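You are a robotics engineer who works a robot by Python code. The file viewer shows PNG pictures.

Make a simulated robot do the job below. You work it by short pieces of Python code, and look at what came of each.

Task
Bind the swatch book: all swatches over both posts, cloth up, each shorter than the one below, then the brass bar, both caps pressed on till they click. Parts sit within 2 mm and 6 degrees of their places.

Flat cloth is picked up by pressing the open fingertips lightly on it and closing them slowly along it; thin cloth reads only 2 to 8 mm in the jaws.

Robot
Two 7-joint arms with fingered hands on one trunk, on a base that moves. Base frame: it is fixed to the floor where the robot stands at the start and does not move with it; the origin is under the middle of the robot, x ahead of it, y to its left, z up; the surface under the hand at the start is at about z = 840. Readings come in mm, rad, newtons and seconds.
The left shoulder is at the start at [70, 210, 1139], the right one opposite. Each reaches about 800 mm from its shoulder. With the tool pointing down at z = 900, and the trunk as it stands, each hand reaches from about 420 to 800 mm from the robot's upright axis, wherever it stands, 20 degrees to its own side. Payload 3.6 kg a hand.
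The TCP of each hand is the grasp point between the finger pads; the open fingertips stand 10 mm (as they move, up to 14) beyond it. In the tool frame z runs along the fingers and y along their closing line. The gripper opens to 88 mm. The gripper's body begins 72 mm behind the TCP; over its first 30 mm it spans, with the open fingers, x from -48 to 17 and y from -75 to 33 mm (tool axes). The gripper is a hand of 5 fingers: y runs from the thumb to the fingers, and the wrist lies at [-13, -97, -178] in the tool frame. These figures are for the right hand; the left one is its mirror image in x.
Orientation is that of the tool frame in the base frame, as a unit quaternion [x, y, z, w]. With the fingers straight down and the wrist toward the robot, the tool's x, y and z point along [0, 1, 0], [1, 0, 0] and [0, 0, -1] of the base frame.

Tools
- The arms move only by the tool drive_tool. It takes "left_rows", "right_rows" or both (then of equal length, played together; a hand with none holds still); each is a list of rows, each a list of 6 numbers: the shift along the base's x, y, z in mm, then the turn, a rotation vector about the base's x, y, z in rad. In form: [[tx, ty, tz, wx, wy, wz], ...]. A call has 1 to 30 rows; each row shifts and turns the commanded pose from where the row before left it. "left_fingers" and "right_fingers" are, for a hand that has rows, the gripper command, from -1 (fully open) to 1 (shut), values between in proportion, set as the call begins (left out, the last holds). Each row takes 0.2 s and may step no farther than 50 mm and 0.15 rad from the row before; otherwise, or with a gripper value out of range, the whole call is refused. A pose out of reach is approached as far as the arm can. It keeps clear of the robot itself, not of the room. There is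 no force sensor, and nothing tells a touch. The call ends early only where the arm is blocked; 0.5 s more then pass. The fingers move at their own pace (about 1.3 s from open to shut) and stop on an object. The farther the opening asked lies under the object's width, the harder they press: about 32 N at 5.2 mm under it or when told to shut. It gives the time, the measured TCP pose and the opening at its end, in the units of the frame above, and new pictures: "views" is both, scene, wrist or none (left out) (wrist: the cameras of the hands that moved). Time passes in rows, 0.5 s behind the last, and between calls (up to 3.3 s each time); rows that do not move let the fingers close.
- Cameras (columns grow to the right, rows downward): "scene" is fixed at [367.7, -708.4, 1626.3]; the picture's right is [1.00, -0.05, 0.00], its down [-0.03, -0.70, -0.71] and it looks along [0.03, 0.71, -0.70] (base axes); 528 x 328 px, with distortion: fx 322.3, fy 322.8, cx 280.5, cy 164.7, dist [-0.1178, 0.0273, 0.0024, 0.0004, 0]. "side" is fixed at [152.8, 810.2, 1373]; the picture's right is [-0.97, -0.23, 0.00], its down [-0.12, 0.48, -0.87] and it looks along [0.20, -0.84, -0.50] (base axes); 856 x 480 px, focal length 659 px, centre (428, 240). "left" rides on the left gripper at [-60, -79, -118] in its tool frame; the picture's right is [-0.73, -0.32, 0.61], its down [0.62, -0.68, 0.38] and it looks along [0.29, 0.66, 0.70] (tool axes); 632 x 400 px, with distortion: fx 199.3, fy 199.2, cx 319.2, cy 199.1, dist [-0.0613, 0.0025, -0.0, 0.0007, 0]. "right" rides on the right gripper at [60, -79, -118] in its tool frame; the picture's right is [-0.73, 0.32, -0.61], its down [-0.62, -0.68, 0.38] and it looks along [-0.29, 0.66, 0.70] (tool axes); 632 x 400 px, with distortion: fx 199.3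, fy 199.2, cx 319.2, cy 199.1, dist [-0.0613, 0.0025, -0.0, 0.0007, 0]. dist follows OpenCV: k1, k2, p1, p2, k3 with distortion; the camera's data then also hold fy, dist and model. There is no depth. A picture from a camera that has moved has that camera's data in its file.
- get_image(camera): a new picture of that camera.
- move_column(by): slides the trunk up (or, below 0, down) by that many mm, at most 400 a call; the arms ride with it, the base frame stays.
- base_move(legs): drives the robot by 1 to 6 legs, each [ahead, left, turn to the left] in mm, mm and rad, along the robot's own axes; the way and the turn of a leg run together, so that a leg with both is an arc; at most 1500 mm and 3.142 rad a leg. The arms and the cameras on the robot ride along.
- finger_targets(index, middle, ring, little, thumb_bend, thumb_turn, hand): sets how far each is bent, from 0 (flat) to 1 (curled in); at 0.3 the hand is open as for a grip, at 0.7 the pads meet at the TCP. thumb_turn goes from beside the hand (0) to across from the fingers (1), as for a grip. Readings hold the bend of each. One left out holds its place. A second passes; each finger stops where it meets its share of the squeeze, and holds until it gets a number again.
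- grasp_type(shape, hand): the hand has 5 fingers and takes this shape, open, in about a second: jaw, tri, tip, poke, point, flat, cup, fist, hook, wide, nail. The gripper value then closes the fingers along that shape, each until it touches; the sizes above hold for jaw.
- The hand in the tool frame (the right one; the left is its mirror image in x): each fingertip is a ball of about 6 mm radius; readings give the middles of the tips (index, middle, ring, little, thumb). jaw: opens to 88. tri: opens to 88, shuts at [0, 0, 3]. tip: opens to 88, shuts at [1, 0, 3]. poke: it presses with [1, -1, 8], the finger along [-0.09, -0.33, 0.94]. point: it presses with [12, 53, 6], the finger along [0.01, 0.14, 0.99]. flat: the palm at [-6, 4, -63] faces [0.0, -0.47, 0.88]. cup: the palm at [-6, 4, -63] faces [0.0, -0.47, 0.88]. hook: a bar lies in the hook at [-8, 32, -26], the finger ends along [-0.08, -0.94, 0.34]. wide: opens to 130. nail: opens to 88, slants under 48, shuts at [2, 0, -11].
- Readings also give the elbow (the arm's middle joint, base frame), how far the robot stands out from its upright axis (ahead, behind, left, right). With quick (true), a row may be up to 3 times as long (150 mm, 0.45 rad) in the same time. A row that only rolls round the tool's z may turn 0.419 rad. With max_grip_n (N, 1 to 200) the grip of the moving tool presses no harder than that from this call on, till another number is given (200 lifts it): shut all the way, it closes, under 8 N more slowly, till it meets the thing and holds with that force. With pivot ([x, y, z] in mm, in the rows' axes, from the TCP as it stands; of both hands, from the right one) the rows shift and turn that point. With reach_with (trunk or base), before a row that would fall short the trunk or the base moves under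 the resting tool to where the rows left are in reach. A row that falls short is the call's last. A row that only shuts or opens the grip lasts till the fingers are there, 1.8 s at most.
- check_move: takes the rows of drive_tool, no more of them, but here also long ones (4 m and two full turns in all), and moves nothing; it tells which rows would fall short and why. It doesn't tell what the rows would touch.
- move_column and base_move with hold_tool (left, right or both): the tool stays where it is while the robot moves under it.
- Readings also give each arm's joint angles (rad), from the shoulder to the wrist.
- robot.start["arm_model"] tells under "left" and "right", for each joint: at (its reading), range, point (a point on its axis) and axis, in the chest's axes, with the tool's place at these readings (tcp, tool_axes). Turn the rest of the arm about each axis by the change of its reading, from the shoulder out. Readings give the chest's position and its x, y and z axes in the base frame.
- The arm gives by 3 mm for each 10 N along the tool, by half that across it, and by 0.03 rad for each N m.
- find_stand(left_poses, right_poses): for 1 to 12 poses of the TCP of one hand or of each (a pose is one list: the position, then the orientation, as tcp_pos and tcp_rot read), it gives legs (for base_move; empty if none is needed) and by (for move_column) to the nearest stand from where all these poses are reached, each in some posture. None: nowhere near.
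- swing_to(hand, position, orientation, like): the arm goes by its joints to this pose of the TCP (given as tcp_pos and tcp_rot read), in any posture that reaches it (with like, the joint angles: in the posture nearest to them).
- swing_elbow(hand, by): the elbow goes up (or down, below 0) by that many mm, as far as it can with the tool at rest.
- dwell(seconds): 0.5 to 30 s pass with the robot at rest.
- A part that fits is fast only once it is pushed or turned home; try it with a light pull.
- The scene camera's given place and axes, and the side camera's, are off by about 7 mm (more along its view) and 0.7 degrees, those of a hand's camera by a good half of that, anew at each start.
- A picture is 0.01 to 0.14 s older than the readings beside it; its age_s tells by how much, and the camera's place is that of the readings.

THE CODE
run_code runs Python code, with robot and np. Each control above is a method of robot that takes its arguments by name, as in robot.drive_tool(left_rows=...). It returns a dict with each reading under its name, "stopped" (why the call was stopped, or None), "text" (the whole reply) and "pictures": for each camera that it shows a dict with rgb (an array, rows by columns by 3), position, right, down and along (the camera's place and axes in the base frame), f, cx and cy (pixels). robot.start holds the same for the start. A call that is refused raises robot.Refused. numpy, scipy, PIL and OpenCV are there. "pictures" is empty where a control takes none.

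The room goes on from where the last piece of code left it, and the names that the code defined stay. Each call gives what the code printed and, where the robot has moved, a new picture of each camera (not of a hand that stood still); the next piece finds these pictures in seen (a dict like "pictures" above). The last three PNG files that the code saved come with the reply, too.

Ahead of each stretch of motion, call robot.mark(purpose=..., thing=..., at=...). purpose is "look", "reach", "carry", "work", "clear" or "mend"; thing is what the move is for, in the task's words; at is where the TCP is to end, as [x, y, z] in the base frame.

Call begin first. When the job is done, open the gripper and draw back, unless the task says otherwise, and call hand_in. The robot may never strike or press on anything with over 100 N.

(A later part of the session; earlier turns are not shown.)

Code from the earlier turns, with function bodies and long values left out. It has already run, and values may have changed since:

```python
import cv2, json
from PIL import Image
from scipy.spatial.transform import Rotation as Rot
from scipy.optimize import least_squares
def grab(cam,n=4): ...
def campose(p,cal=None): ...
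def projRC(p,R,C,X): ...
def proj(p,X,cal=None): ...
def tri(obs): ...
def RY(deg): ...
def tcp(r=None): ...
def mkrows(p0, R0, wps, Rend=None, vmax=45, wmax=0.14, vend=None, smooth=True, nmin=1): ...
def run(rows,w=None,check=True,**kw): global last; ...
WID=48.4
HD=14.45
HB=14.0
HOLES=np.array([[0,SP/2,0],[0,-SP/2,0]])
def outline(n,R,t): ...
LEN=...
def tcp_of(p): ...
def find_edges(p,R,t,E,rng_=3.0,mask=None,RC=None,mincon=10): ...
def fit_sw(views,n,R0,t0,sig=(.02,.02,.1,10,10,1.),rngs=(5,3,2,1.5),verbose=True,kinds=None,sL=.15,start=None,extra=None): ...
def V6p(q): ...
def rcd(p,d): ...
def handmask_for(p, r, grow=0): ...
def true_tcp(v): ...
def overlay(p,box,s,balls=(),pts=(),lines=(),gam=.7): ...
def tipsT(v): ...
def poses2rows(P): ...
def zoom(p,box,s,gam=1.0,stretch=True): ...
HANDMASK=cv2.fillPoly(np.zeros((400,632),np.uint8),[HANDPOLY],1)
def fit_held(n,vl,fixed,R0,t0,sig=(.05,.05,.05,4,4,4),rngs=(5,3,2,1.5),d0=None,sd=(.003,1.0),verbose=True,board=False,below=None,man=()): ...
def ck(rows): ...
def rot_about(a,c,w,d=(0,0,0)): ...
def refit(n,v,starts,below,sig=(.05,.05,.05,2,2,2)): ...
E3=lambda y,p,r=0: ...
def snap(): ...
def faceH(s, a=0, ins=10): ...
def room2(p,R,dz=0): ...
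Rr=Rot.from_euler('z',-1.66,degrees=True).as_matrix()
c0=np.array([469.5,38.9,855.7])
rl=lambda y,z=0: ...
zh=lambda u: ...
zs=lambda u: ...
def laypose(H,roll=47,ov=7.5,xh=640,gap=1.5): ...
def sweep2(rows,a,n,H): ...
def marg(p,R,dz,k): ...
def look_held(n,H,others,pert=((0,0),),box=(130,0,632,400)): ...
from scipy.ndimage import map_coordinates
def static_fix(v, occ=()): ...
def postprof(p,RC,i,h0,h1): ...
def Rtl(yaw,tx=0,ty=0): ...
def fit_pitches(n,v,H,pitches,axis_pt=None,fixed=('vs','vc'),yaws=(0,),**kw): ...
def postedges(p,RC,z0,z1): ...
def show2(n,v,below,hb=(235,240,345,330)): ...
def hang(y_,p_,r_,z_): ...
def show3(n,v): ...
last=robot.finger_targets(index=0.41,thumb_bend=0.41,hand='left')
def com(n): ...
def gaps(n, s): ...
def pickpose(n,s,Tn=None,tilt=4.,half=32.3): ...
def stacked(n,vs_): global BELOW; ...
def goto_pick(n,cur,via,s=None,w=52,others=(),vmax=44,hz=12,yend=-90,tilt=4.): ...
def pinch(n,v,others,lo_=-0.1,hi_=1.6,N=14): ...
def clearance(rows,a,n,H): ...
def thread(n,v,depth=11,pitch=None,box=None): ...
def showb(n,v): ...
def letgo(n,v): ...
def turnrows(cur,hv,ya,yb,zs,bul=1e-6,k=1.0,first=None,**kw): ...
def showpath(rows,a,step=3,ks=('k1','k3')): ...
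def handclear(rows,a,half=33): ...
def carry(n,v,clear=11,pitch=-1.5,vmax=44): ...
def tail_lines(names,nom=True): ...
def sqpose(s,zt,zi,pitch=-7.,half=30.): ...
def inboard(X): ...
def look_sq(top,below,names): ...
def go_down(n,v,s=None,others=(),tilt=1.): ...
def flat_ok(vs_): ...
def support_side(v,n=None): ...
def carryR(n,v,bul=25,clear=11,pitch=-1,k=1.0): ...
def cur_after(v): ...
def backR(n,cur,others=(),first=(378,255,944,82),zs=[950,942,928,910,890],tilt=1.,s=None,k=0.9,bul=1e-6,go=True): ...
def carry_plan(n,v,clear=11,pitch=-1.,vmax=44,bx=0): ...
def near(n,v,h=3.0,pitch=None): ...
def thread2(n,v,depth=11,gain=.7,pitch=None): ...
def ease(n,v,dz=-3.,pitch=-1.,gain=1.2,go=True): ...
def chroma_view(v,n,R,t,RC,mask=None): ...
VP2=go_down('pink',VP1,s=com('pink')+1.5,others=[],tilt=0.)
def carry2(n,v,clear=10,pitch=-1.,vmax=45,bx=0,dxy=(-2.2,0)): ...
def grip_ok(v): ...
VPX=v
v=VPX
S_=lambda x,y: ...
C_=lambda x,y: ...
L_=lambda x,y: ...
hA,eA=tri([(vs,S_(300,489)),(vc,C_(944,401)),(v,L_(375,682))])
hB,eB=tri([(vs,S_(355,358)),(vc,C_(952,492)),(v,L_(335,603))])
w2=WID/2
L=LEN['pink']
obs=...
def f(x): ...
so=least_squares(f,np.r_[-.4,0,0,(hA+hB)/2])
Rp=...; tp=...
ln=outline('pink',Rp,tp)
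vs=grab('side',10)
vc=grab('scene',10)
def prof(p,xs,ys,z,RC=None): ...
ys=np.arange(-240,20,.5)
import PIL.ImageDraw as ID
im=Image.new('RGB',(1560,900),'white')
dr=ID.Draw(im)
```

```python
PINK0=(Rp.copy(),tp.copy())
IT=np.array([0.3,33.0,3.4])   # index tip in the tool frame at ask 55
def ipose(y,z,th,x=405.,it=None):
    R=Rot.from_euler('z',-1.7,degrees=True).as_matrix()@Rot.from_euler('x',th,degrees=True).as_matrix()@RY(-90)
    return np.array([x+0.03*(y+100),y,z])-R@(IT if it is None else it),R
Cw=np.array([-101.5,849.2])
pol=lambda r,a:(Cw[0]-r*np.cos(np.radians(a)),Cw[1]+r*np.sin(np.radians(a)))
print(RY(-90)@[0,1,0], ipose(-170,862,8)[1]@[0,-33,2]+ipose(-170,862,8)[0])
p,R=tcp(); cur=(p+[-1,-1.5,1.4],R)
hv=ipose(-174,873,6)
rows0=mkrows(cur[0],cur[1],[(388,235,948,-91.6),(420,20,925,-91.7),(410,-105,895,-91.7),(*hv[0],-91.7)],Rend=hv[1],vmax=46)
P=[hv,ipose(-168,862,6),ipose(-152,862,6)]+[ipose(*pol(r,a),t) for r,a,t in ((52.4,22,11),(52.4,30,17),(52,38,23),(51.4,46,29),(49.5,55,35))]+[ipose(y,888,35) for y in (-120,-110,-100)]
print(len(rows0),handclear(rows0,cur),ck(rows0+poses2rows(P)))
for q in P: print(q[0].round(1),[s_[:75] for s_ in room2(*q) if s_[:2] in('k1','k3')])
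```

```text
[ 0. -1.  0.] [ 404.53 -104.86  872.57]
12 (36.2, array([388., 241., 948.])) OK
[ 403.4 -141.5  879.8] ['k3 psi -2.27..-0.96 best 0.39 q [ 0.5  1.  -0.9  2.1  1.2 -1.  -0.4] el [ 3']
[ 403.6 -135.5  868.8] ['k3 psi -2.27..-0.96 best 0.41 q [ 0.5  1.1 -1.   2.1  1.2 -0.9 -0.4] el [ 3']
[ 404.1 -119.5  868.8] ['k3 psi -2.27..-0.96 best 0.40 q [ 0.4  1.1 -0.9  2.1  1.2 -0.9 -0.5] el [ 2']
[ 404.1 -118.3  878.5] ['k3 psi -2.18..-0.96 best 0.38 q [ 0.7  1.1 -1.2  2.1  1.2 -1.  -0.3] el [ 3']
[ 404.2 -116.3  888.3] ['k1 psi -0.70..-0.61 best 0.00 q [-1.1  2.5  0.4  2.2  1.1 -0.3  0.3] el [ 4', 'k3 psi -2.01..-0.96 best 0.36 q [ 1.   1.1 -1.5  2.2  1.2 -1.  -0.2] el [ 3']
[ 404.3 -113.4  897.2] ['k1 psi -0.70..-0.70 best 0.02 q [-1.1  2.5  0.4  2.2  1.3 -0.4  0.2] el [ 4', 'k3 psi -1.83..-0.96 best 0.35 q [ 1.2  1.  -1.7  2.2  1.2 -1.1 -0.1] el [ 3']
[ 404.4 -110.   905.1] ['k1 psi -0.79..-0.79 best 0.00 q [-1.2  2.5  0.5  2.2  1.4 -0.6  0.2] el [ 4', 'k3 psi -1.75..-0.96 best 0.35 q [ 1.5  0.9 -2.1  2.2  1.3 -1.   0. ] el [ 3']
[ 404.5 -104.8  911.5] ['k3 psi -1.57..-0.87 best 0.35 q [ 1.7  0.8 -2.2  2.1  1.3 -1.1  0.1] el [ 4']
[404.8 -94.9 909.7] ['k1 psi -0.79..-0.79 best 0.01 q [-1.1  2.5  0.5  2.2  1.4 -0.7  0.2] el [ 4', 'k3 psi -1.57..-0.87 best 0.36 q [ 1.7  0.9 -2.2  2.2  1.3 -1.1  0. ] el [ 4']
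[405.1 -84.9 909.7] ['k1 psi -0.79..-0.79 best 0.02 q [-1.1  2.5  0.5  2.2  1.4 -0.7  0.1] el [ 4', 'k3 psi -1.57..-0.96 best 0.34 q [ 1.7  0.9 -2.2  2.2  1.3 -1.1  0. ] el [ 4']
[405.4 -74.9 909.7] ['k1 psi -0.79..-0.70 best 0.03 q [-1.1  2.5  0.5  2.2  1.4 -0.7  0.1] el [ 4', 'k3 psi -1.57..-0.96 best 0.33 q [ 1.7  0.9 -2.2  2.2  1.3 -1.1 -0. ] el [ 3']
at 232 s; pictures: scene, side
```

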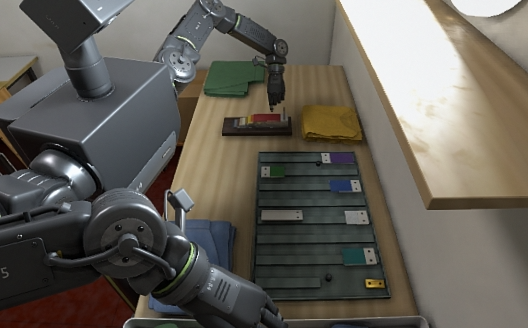

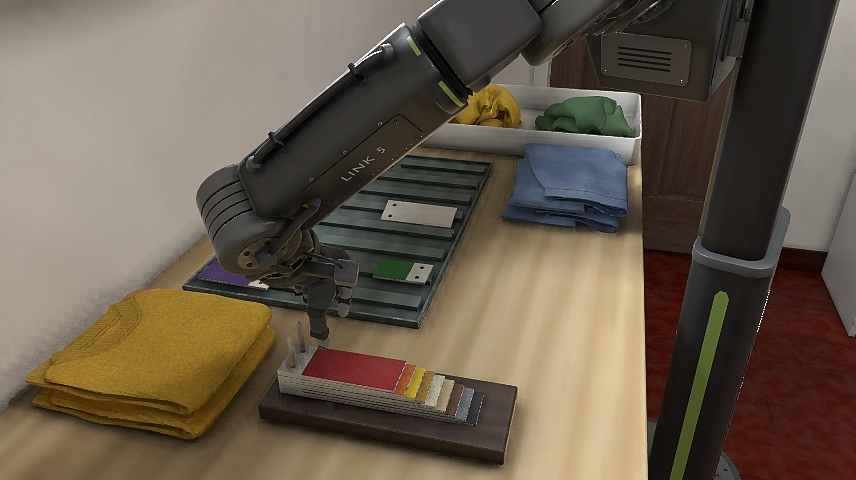

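```python
robot.mark(purpose='mend',thing='pink swatch (fell cloth down; turn it over)',at=[float(x) for x in ipose(-168,862,6)[0]])
run(rows0,w=55)
def look_back(sw,sig=(.004,.004,.004,.4,.4,.4),rngs=(5,3,2,1.5),box=(240,150,440,330)):
    v=snap(); d0=np.r_[0,0,0,(np.array(last['left_tcp_pos'])+[-.5,0,1.4]-tcp_of(v)[0])*[.6,.6,1]]
    sv=LEN['white']; LEN['white']=LEN['pink']
    try: Rs,ts=fit_held('white',v,[v['vs'],v['vc']],*sw,sig=sig,rngs=rngs,d0=d0,sd=(.003,1.0))
    finally: LEN['white']=sv
    v['sw']=(Rs,ts); p,R=true_tcp(v); T=tipsT(v)
    print('true tcp',p,'index',T[0].round(1),'nominal',(p+R@IT).round(1),'thumb',T[4].round(1),'raw',np.array(last['left_fingertips'])[[0,4]].tolist())
    print('edges at x~405: high under',(Rs@[-46,-w2,-3]+ts).round(1),'low top',(Rs@[-46,w2,0]+ts).round(1),'index in card',((T[0]-ts)@Rs).round(1))
    ln=outline('pink',Rs,ts)
    Image.fromarray(overlay(v,box,6,[(X,6) for X in T[[0,4]]],lines=ln)).save('a.png')
    Image.fromarray(np.vstack([overlay(v['vs'],(365,165,485,245),9,[(X,6) for X in T[[0,4]]],lines=ln),overlay(v['vc'],(245,185,335,235),12,[(X,6) for X in T[[0,4]]],lines=ln)])).save('b.png')
    return v
VF1=look_back(PINK0)
```

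```text
t 235.5 None [ 403.6 -138.4  879.7] yaw -91.72 tilt [ 6.54 -0.1 ] w 53.9 q [ 0.7   1.1  -1.22  2.13  1.19 -0.89 -0.35] el [ 322.  204. 1134.] chest 1250.8
white t [ 451.39 -137.97  857.7 ] yaw -2.11 head up 0.04 roll -16.72 d [ 0.01  0.01 -0.  ] [-1.09  0.27  0.97] sd [0.22 0.17 0.16 0.16 0.29 0.2 ] n [(66, 0), (102, 2), (60, 0)] static [] hole res [ 0.1  0.   0.2 -0.1]
true tcp [ 402.41 -138.98  879.68] index [ 401.  -171.5  873. ] nominal [ 401.7 -171.4  872.6] thumb [ 403.6 -104.7  880.4] raw [[-0.4, 33.1, 2.9], [0.1, -34.2, 3.2]]
edges at x~405: high under [ 404.5 -160.3  861.8] low top [ 406.3 -113.1  850.7] index in card [-49.1 -38.3   4.5]
at 236 s; pictures: scene, left, side, a.png, b.png
```

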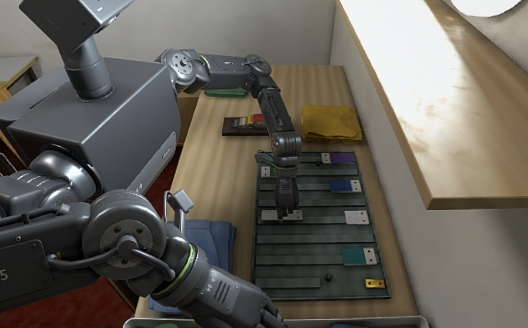

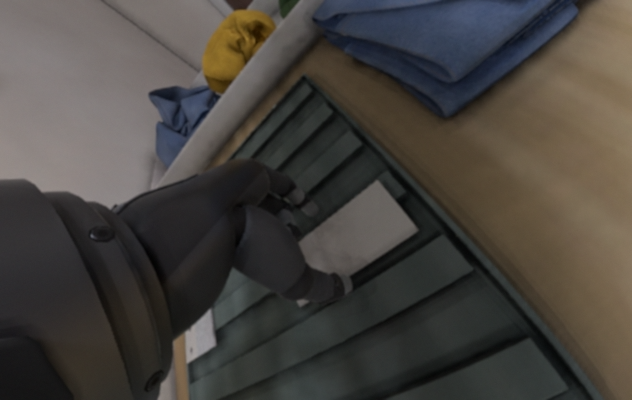

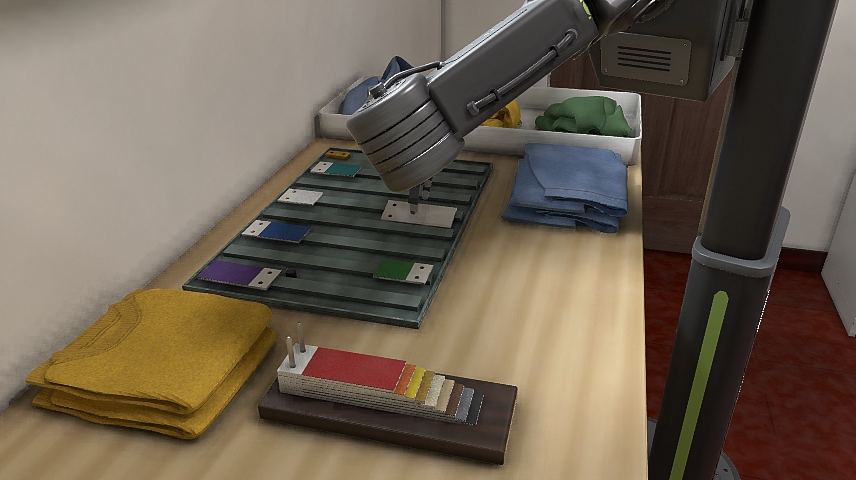

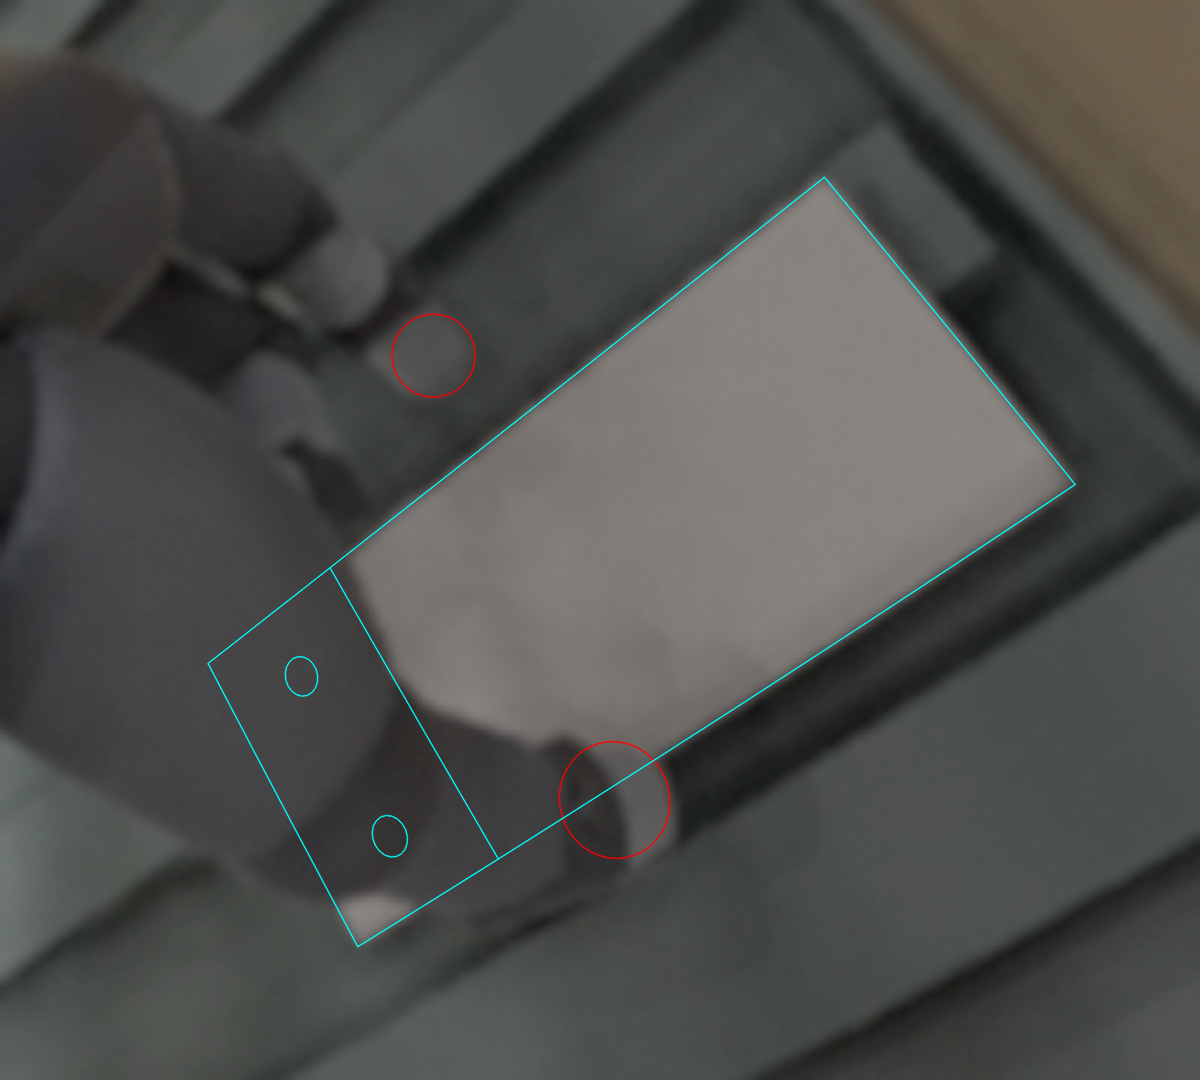

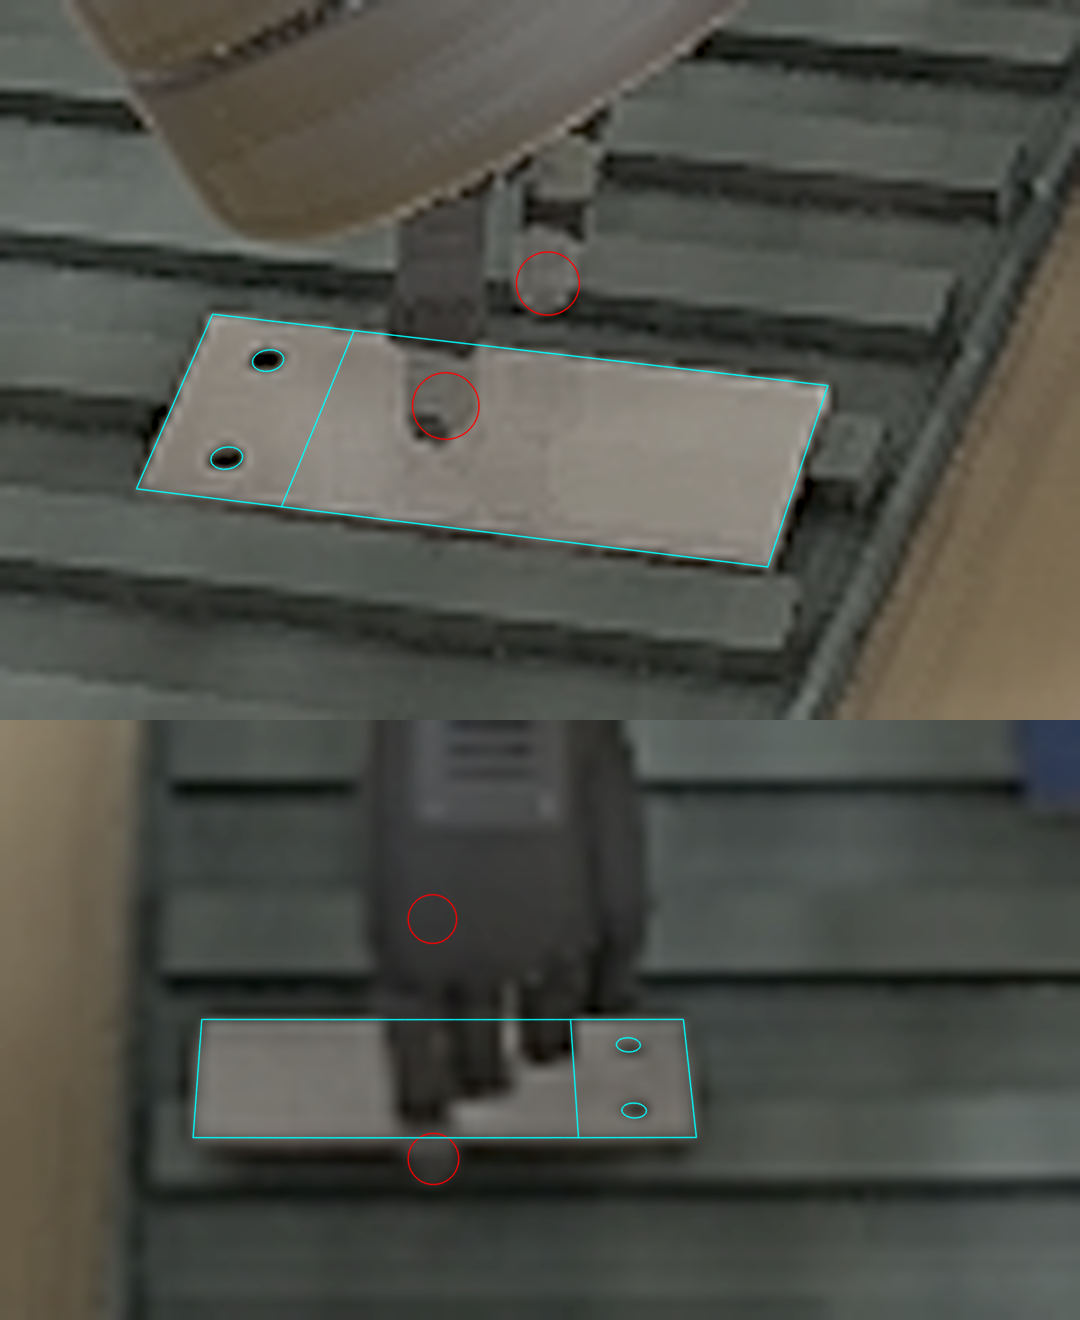

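```python
cur=true_tcp(VF1)
P=[cur,ipose(-171,868.5,6),ipose(-169.5,863.5,6),ipose(-167,862.3,6),ipose(-162,862.2,6),ipose(-157,862.2,6),ipose(-153,862.2,6)]
rows=poses2rows(P); print(np.round(rows,3))
run(rows,max_grip_n=3)
def card_at(al):
    # back-up card whose low edge sits in the corner at the wall, raised by al degrees
    R=Rot.from_euler('z',-1.7,degrees=True).as_matrix()@Rot.from_euler('x',-al,degrees=True).as_matrix()
    c=np.array([406.5,-100.5,847.7+3*np.cos(np.radians(al))]); return R,c-R@[-46,w2,0]
VF2=look_back(card_at(12),sig=(.03,.004,.02,1.5,3,1))
```

```text
[[ 1.12  0.44 -4.35 -0.01  0.    0.  ]
 [ 0.04  1.5  -5.    0.    0.    0.  ]
 [ 0.07  2.5  -1.2   0.    0.    0.  ]
 [ 0.15  5.   -0.1   0.    0.    0.  ]
 [ 0.15  5.    0.    0.    0.    0.  ]
 [ 0.12  4.    0.    0.    0.    0.  ]]
t 237.1 None [ 405.  -121.   868.2] yaw -91.26 tilt [ 6.07 -0.18] w 53.9 q [ 0.67  1.15 -1.23  2.11  1.23 -0.83 -0.41] el [ 315.  218. 1139.] chest 1250.8
white t [ 452.9  -127.47  855.36] yaw -1.39 head up -0.07 roll -9.87 d [-0.04  0.07  0.07] [-0.91 -0.1   2.78] sd [0.67 0.18 0.33 0.21 0.52 0.29] n [(57, 0), (91, 2), (63, 0)] static [] hole res [ 0.1 -0.2  0.2  0. ]
true tcp [ 405.15 -120.52  871.45] index [ 403.9 -153.6  864.3] nominal [ 404.8 -153.   864.6] thumb [406.  -86.2 871.9] raw [[-0.5, 33.7, 3.6], [0.1, -34.2, 3.2]]
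edges at x~405: high under [ 406.3 -150.7  856.6] low top [ 407.5 -102.5  851.3] index in card [-48.3 -28.5   4.1]
at 237 s; pictures: scene, left, side, a.png, b.png
```

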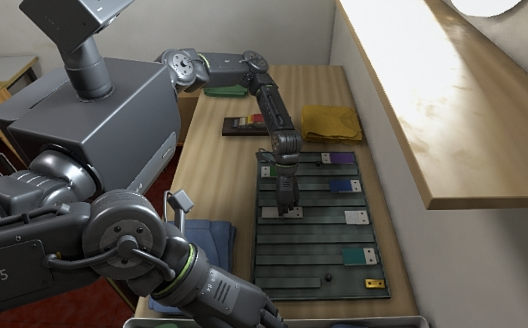

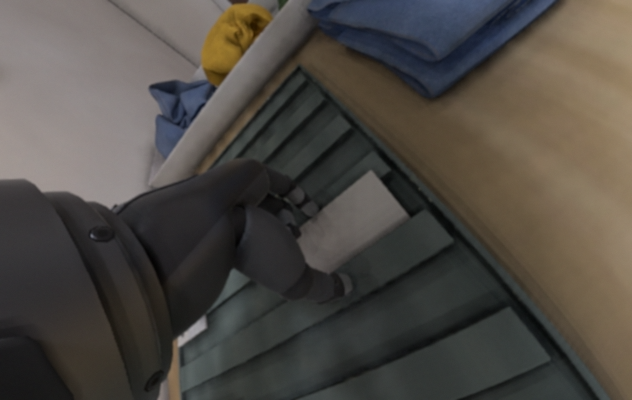

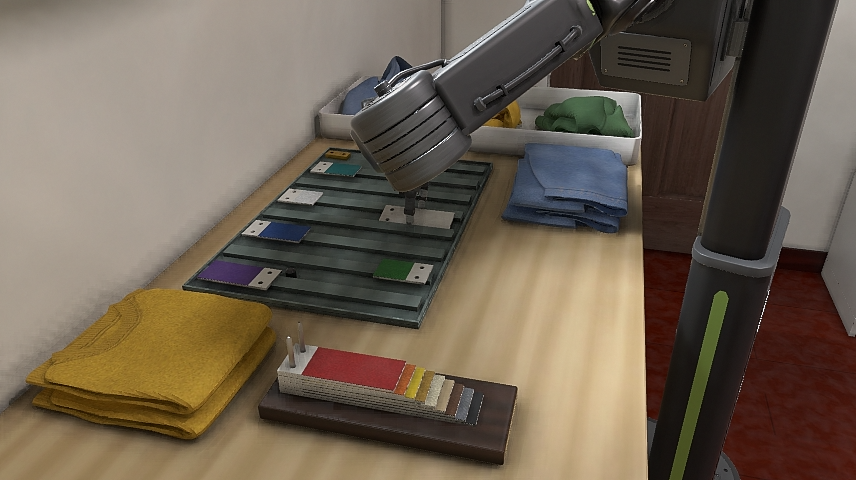

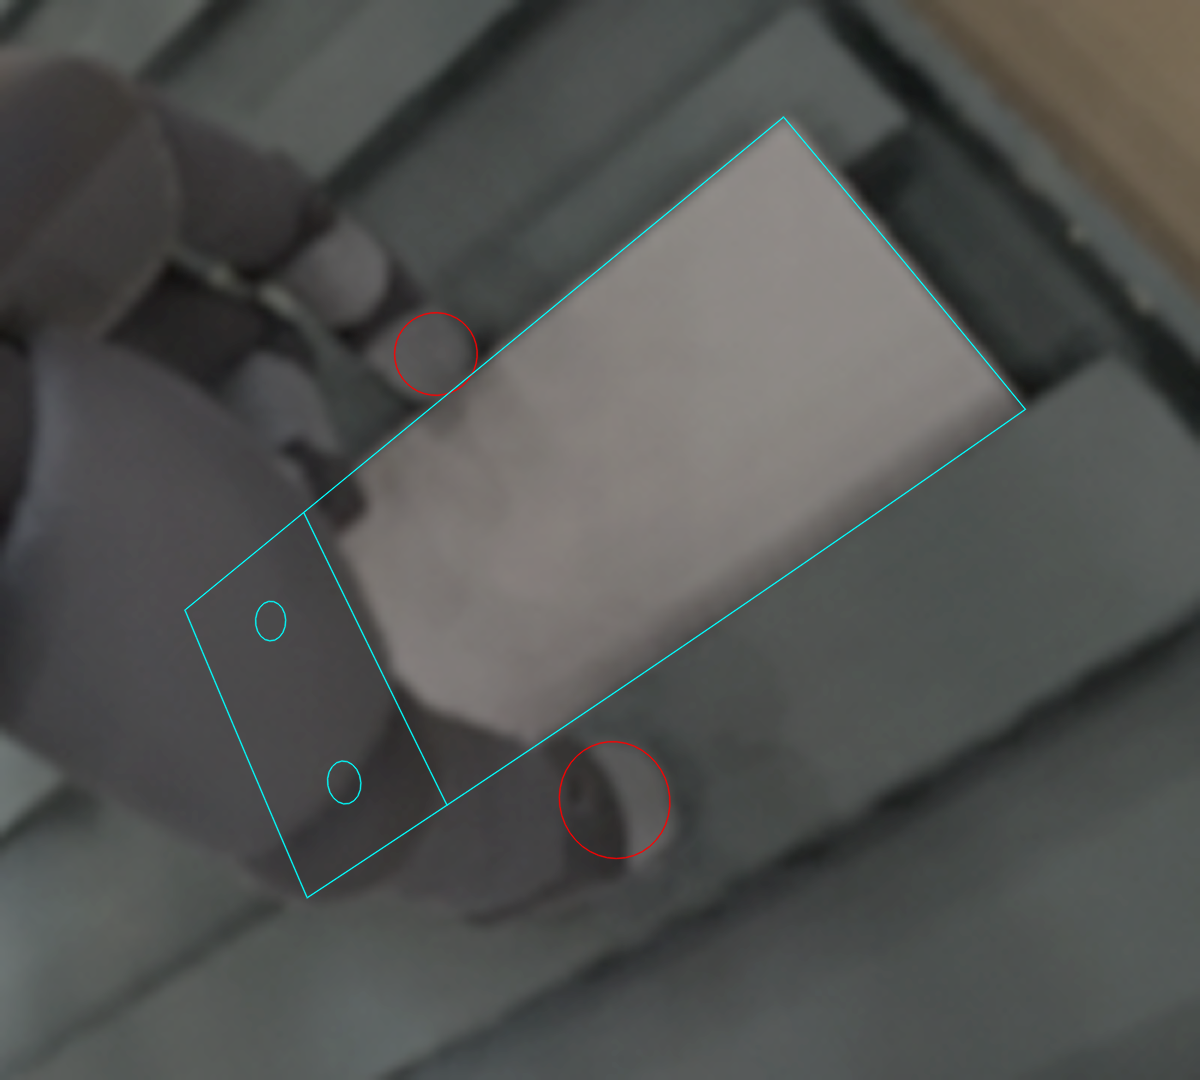

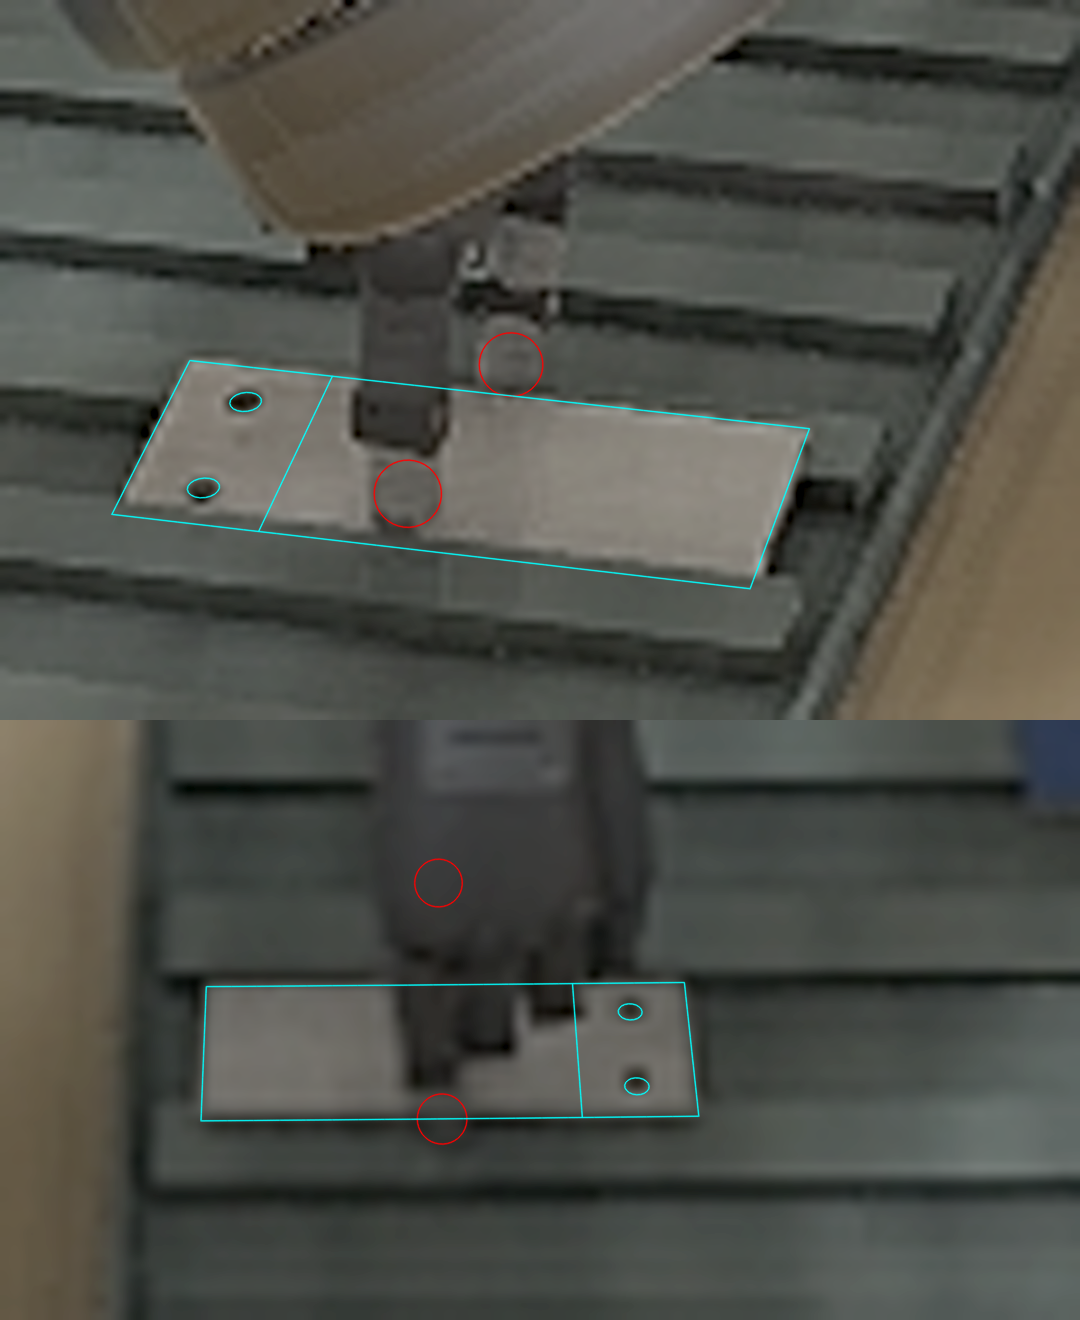

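```python
RO=np.array([405.,0,855.7])
RAILY=np.array([-229.6,-203.3,-165,-138.7,-100.5,-73.8,-36,-9.2])
def rail_E(xs=np.arange(-62,70,3.)):
    return np.array([(x,y,0,(-1 if i%2==0 else 1),10+i) for i,y in enumerate(RAILY) for x in xs])
def cardmask(v,RC,R,t,grow=5):
    m=HANDMASK.copy().astype(np.uint8); P=np.vstack(outline('pink',R,t)[:4]); P=np.vstack([P,P-R[:,2]*3])
    hull=cv2.convexHull(projRC(v,*RC,P).astype(np.float32)).astype(np.int32); m2=np.zeros_like(m); cv2.fillPoly(m2,[hull],1)
    return m|cv2.dilate(m2,np.ones((2*grow+1,2*grow+1),np.uint8))
def rail_res(v):
    RC=rcd(v,v['d']); E=rail_E(); uv,nn,con,nr=find_edges(v,Rr,RO,E,3,cardmask(v,RC,*v['sw']),RC,5); ok=np.isfinite(uv[:,0])
    Q=(np.array([onzRC(v,RC,u,855.7) for u in uv[ok]])-RO)@Rr
    for i,y in enumerate(RAILY):
        m=E[ok,4]==10+i
        if m.sum()>2: print(y,m.sum(),'med dy %.2f mad %.2f con %.0f'%(np.median(Q[m,1]-y),np.median(np.abs(Q[m,1]-np.median(Q[m,1]))),np.median(con[ok][m])),'x %.0f..%.0f'%(Q[m,0].min(),Q[m,0].max()))
def onzRC(v,RC,u,z):
    so=least_squares(lambda q:projRC(v,*RC,np.array([q[0],q[1],z]))-u,[405,-120.]); return np.r_[so.x,z]
for vv in (VF1,VF2,VP2): print('--',true_tcp(vv)[0]); rail_res(vv)
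```

```text
-- [ 402.41 -138.98  879.68]
-229.6 22 med dy -0.48 mad 0.08 con 8 x -62..1
-203.3 21 med dy -1.26 mad 0.11 con 22 x -62..-2
-100.5 33 med dy -0.71 mad 0.09 con 19 x -62..67
-73.8 44 med dy -1.61 mad 0.15 con 19 x -62..67
-36.0 23 med dy -0.44 mad 0.03 con 19 x -62..4
-- [ 405.15 -120.52  871.45]
-229.6 25 med dy -2.57 mad 0.20 con 7 x -62..11
-203.3 22 med dy -2.74 mad 0.21 con 24 x -62..2
-165.0 13 med dy -1.54 mad 0.05 con 8 x -62..-14
-73.8 44 med dy -1.36 mad 0.21 con 15 x -62..68
-36.0 43 med dy 0.28 mad 0.05 con 21 x -62..64
-9.2 11 med dy -0.55 mad 0.04 con 25 x -62..-32
-- [ 397.24 -219.47  859.24]
-165.0 44 med dy -1.35 mad 0.06 con 16 x -62..68
-138.7 35 med dy -0.71 mad 0.08 con 5 x -62..40
at 237 s; pictures: none, as the robot has not moved
```

```python
RAILY=np.array([-230.1,-204.6,-165.5,-140.1,-101.1,-75.3,-36.5,-10.7])
def fit_rails(v,sw,rngs=(4,2.5,1.5),skip=()):
    d0=np.r_[0,0,0,(np.array(v['r']['left_tcp_pos'])+[-.7,0,.7]-tcp_of(v)[0])]; d=d0.copy(); sg=np.r_[[.002]*3,.8,1.2,1.2]
    for rg in rngs:
        RC=rcd(v,d); E=rail_E(); E=E[~np.isin(E[:,4]-10,skip)]; uv,nn,con,nr=find_edges(v,Rr,RO,E,rg,cardmask(v,RC,*sw,grow=7),RC,6); ok=np.isfinite(uv[:,0]); X=np.c_[E[ok,:2],np.zeros(ok.sum())]@Rr.T+RO
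        def f(d):
            r=((projRC(v,*rcd(v,d),X)-uv[ok])*nn[ok]).sum(1)/.8; return np.r_[(d-d0)/sg,np.sign(r)*np.sqrt(np.log1p(r**2))]
        d=least_squares(f,d,x_scale=sg).x
    v['d']=d; print('rails',ok.sum(),'true tcp',true_tcp(v)[0],'reading',v['r']['left_tcp_pos'],'rot',np.degrees(d[:3]))
def fit_back(v,sw,sig=(.05,.004,.02,2,3,2),kinds=(1,2,4,6),rngs=(4,2.5,1.5),extra=None,fixed=True):
    vw=[(v,HANDMASK,rcd(v,v['d']))]+([(v['vs'],handmask_for(v['vs'],v['r']),None),(v['vc'],handmask_for(v['vc'],v['r']),None)] if fixed else [])
    v['sw']=fit_sw(vw,'pink',*sw,sig=sig,rngs=rngs,kinds=kinds,extra=extra); Rs,ts=v['sw']; p,R=true_tcp(v); T=tipsT(v)
    print('index',T[0].round(1),'nominal',(p+R@IT).round(1),'thumb',T[4].round(1),'raw',np.array(v['r']['left_fingertips'])[[0,4]].tolist())
    print('edges at x~405: high under',(Rs@[-46,-w2,-3]+ts).round(1),'high top',(Rs@[-46,-w2,0]+ts).round(1),'low top',(Rs@[-46,w2,0]+ts).round(1),'low under',(Rs@[-46,w2,-3]+ts).round(1),'index in card',((T[0]-ts)@Rs).round(1))
def show_back(v,box=(240,150,440,330)):
    T=tipsT(v); ln=outline('pink',*v['sw'])+[np.array([[x,y,0] for x in np.linspace(-66,70,12)])@Rr.T+RO for y in RAILY]
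    Image.fromarray(overlay(v,box,6,[(X,6) for X in T[[0,4]]],lines=ln)).save('a.png'); ln=ln[:7]
    Image.fromarray(np.vstack([overlay(v['vs'],(365,165,485,245),9,[(X,6) for X in T[[0,4]]],lines=ln),overlay(v['vc'],(245,185,335,235),12,[(X,6) for X in T[[0,4]]],lines=ln)])).save('b.png')
onfloor=lambda R,t:[((R@[-46,w2,-3]+t)[2]-847.7)/.3]
fit_rails(VF1,VF1['sw'])
fit_rails(VF2,VF2['sw'],skip=(4,)); fit_back(VF2,card_at(12.5),extra=onfloor); show_back(VF2)
```

```text
rails 146 true tcp [ 402.89 -138.87  879.63] reading [403.6, -138.4, 879.7] rot [-0.07 -0.02  0.11]
rails 149 true tcp [ 404.29 -120.95  869.63] reading [405.0, -121.0, 868.2] rot [0.02 0.07 0.09]
pink t [ 452.39 -126.19  855.73] yaw -1.50 head up 0.08 roll -11.77 sd [0.48 0.18 0.27 0.15 0.43 0.23] n [(36, 0), (69, 2), (67, 0)] med 0.13
index [ 403.1 -154.1  862.5] nominal [ 403.9 -153.4  862.7] thumb [405.1 -86.6 870.1] raw [[-0.5, 33.7, 3.6], [0.1, -34.2, 3.2]]
edges at x~405: high under [ 405.8 -149.3  857.7] high top [ 405.8 -148.7  860.6] low top [ 407.  -101.3  850.7] low under [ 407.  -101.9  847.8] index in card [-48.5 -29.9   0.7]
at 237 s; pictures: a.png, b.png
```

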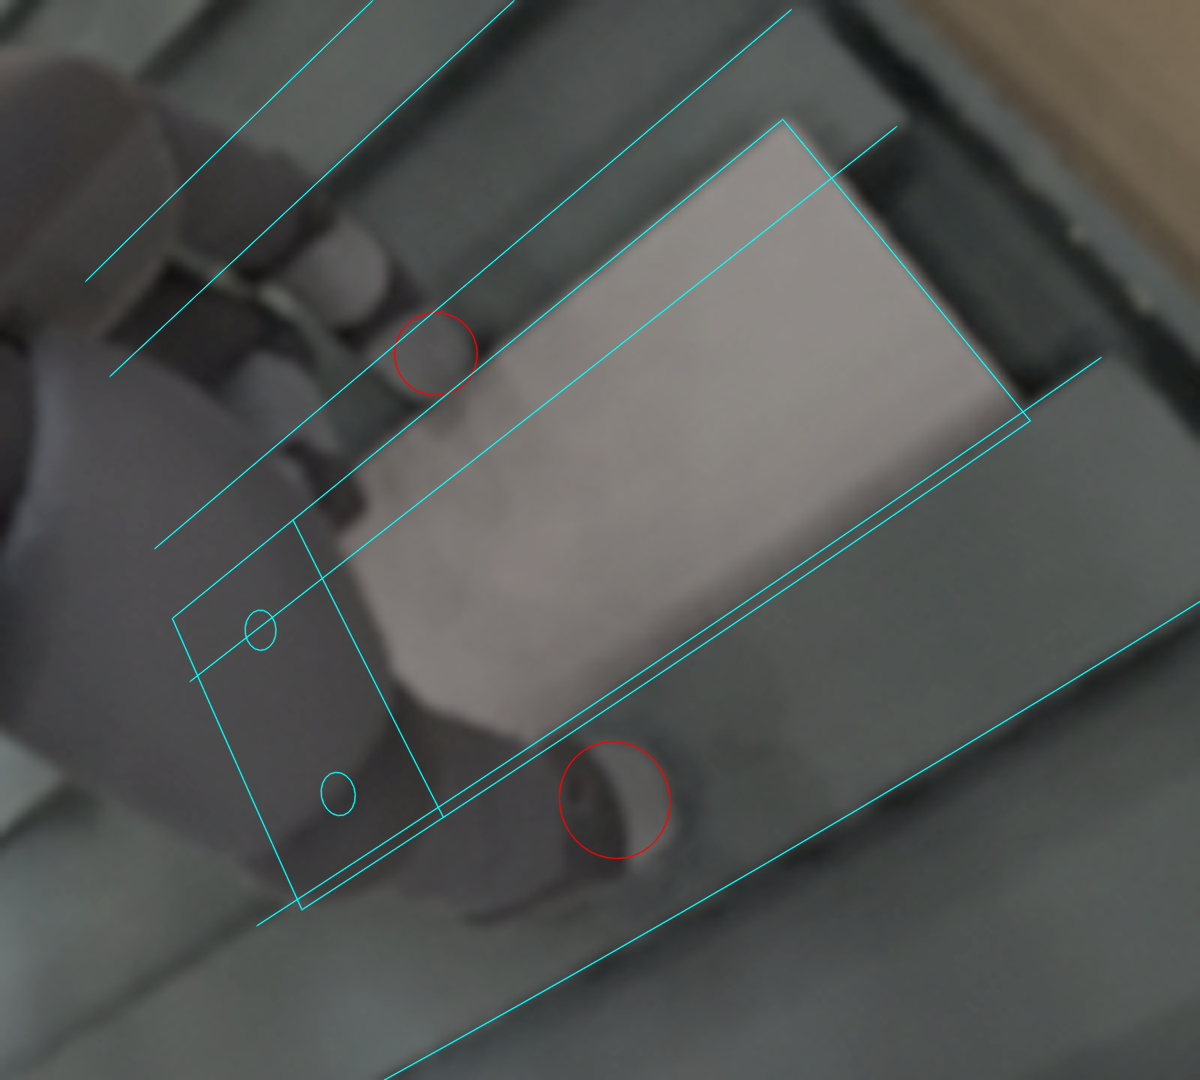

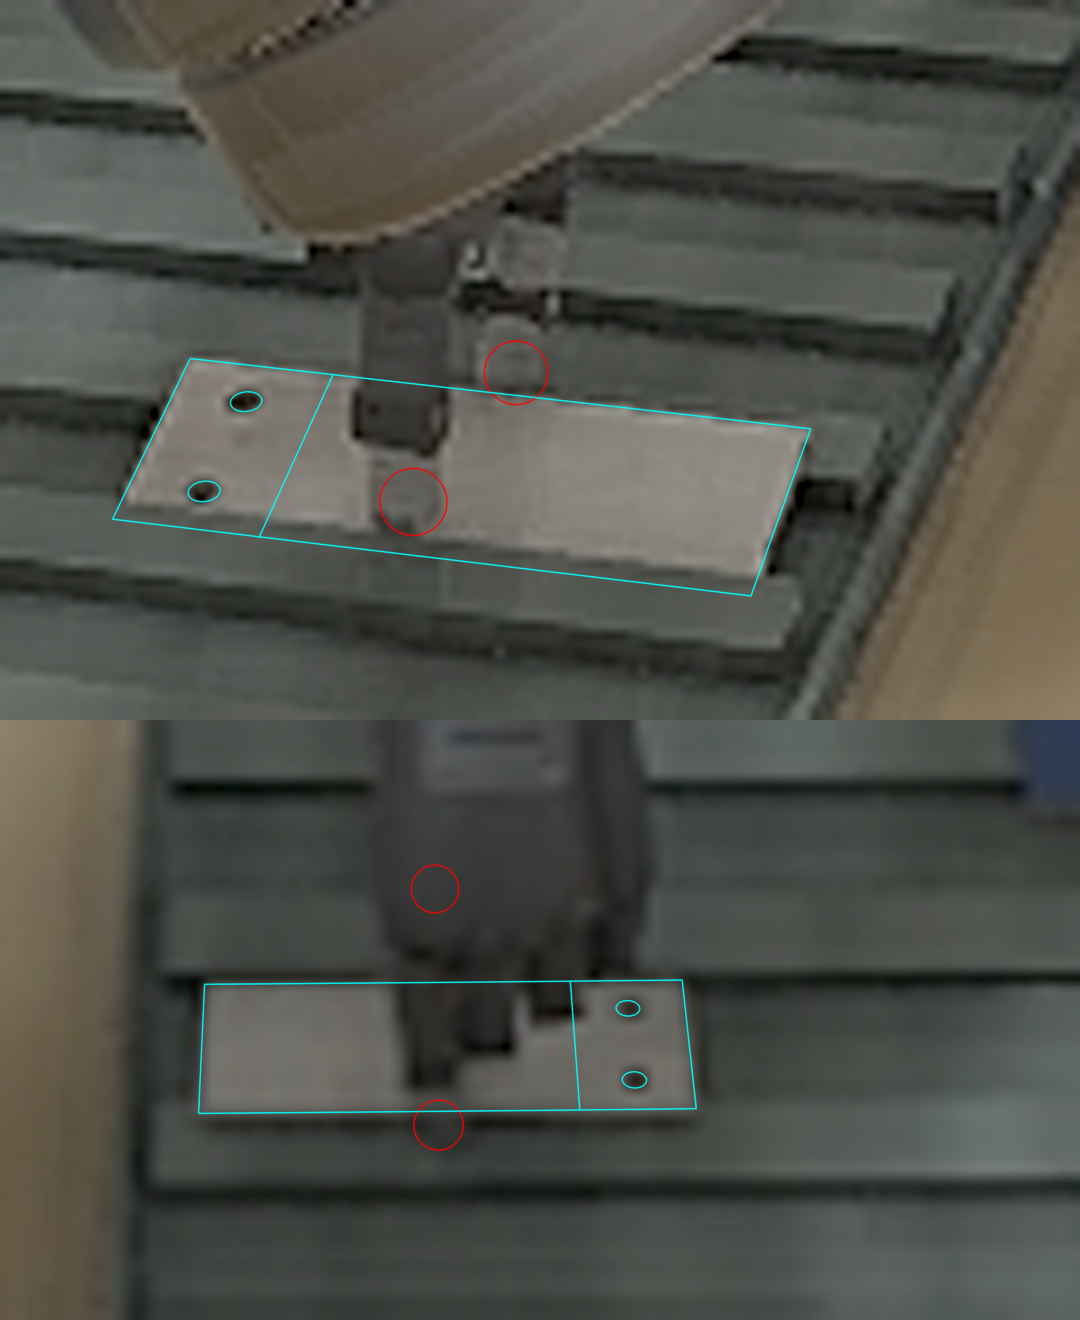

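```python
cur=true_tcp(VF2); Cw=np.array([-101.6,849.2])
P=[cur]+[ipose(*pol(r,a),t,x=406.) for r,a,t in ((52.1,14.5,6),(52.0,19,9),(52.0,26,14),(52.0,33,19))]
rows=poses2rows(P); print(np.round(rows,3))
run(rows)
def look_flip(al,skip=(4,),**kw):
    v=snap(); fit_rails(v,card_at(al),skip=skip); fit_back(v,card_at(al),extra=onfloor,**kw); show_back(v); return v
VF3=look_flip(32,sig=(.15,.004,.02,2,4,4),rngs=(6,4,2.5,1.5))
```

```text
[[ 0.81  1.37 -0.55 -0.    0.   -0.01]
 [ 0.03  0.87  5.57  0.05 -0.   -0.  ]
 [ 0.05  1.56  8.63  0.09 -0.    0.  ]
 [ 0.06  2.02  8.2   0.09 -0.    0.  ]]
t 238.6 None [ 406.5 -114.4  890.3] yaw -91.86 tilt [18.74 -0.65] w 58.3 q [ 0.78  1.07 -1.24  2.16  1.14 -1.15 -0.25] el [ 332.  197. 1135.] chest 1250.8
rails 187 true tcp [ 405.8  -114.12  891.13] reading [406.5, -114.4, 890.3] rot [-0.03 -0.02  0.04]
pink t [ 452.9  -126.6   855.28] yaw -2.01 head up -0.43 roll -11.95 sd [0.46 0.17 0.28 0.15 0.38 0.22] n [(38, 0), (74, 2), (76, 0)] med 0.15
index [ 404.6 -144.9  876.8] nominal [ 405.1 -144.3  877.3] thumb [407.  -80.7 899.1] raw [[-0.2, 33.8, 3.7], [0.1, -34.2, 3.2]]
edges at x~405: high under [ 406.1 -149.3  857.7] high top [ 406.1 -148.6  860.6] low top [ 407.7 -101.3  850.6] low under [ 407.7 -101.9  847.7] index in card [-47.8 -23.9  16.5]
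at 239 s; pictures: scene, left, side, a.png, b.png
```

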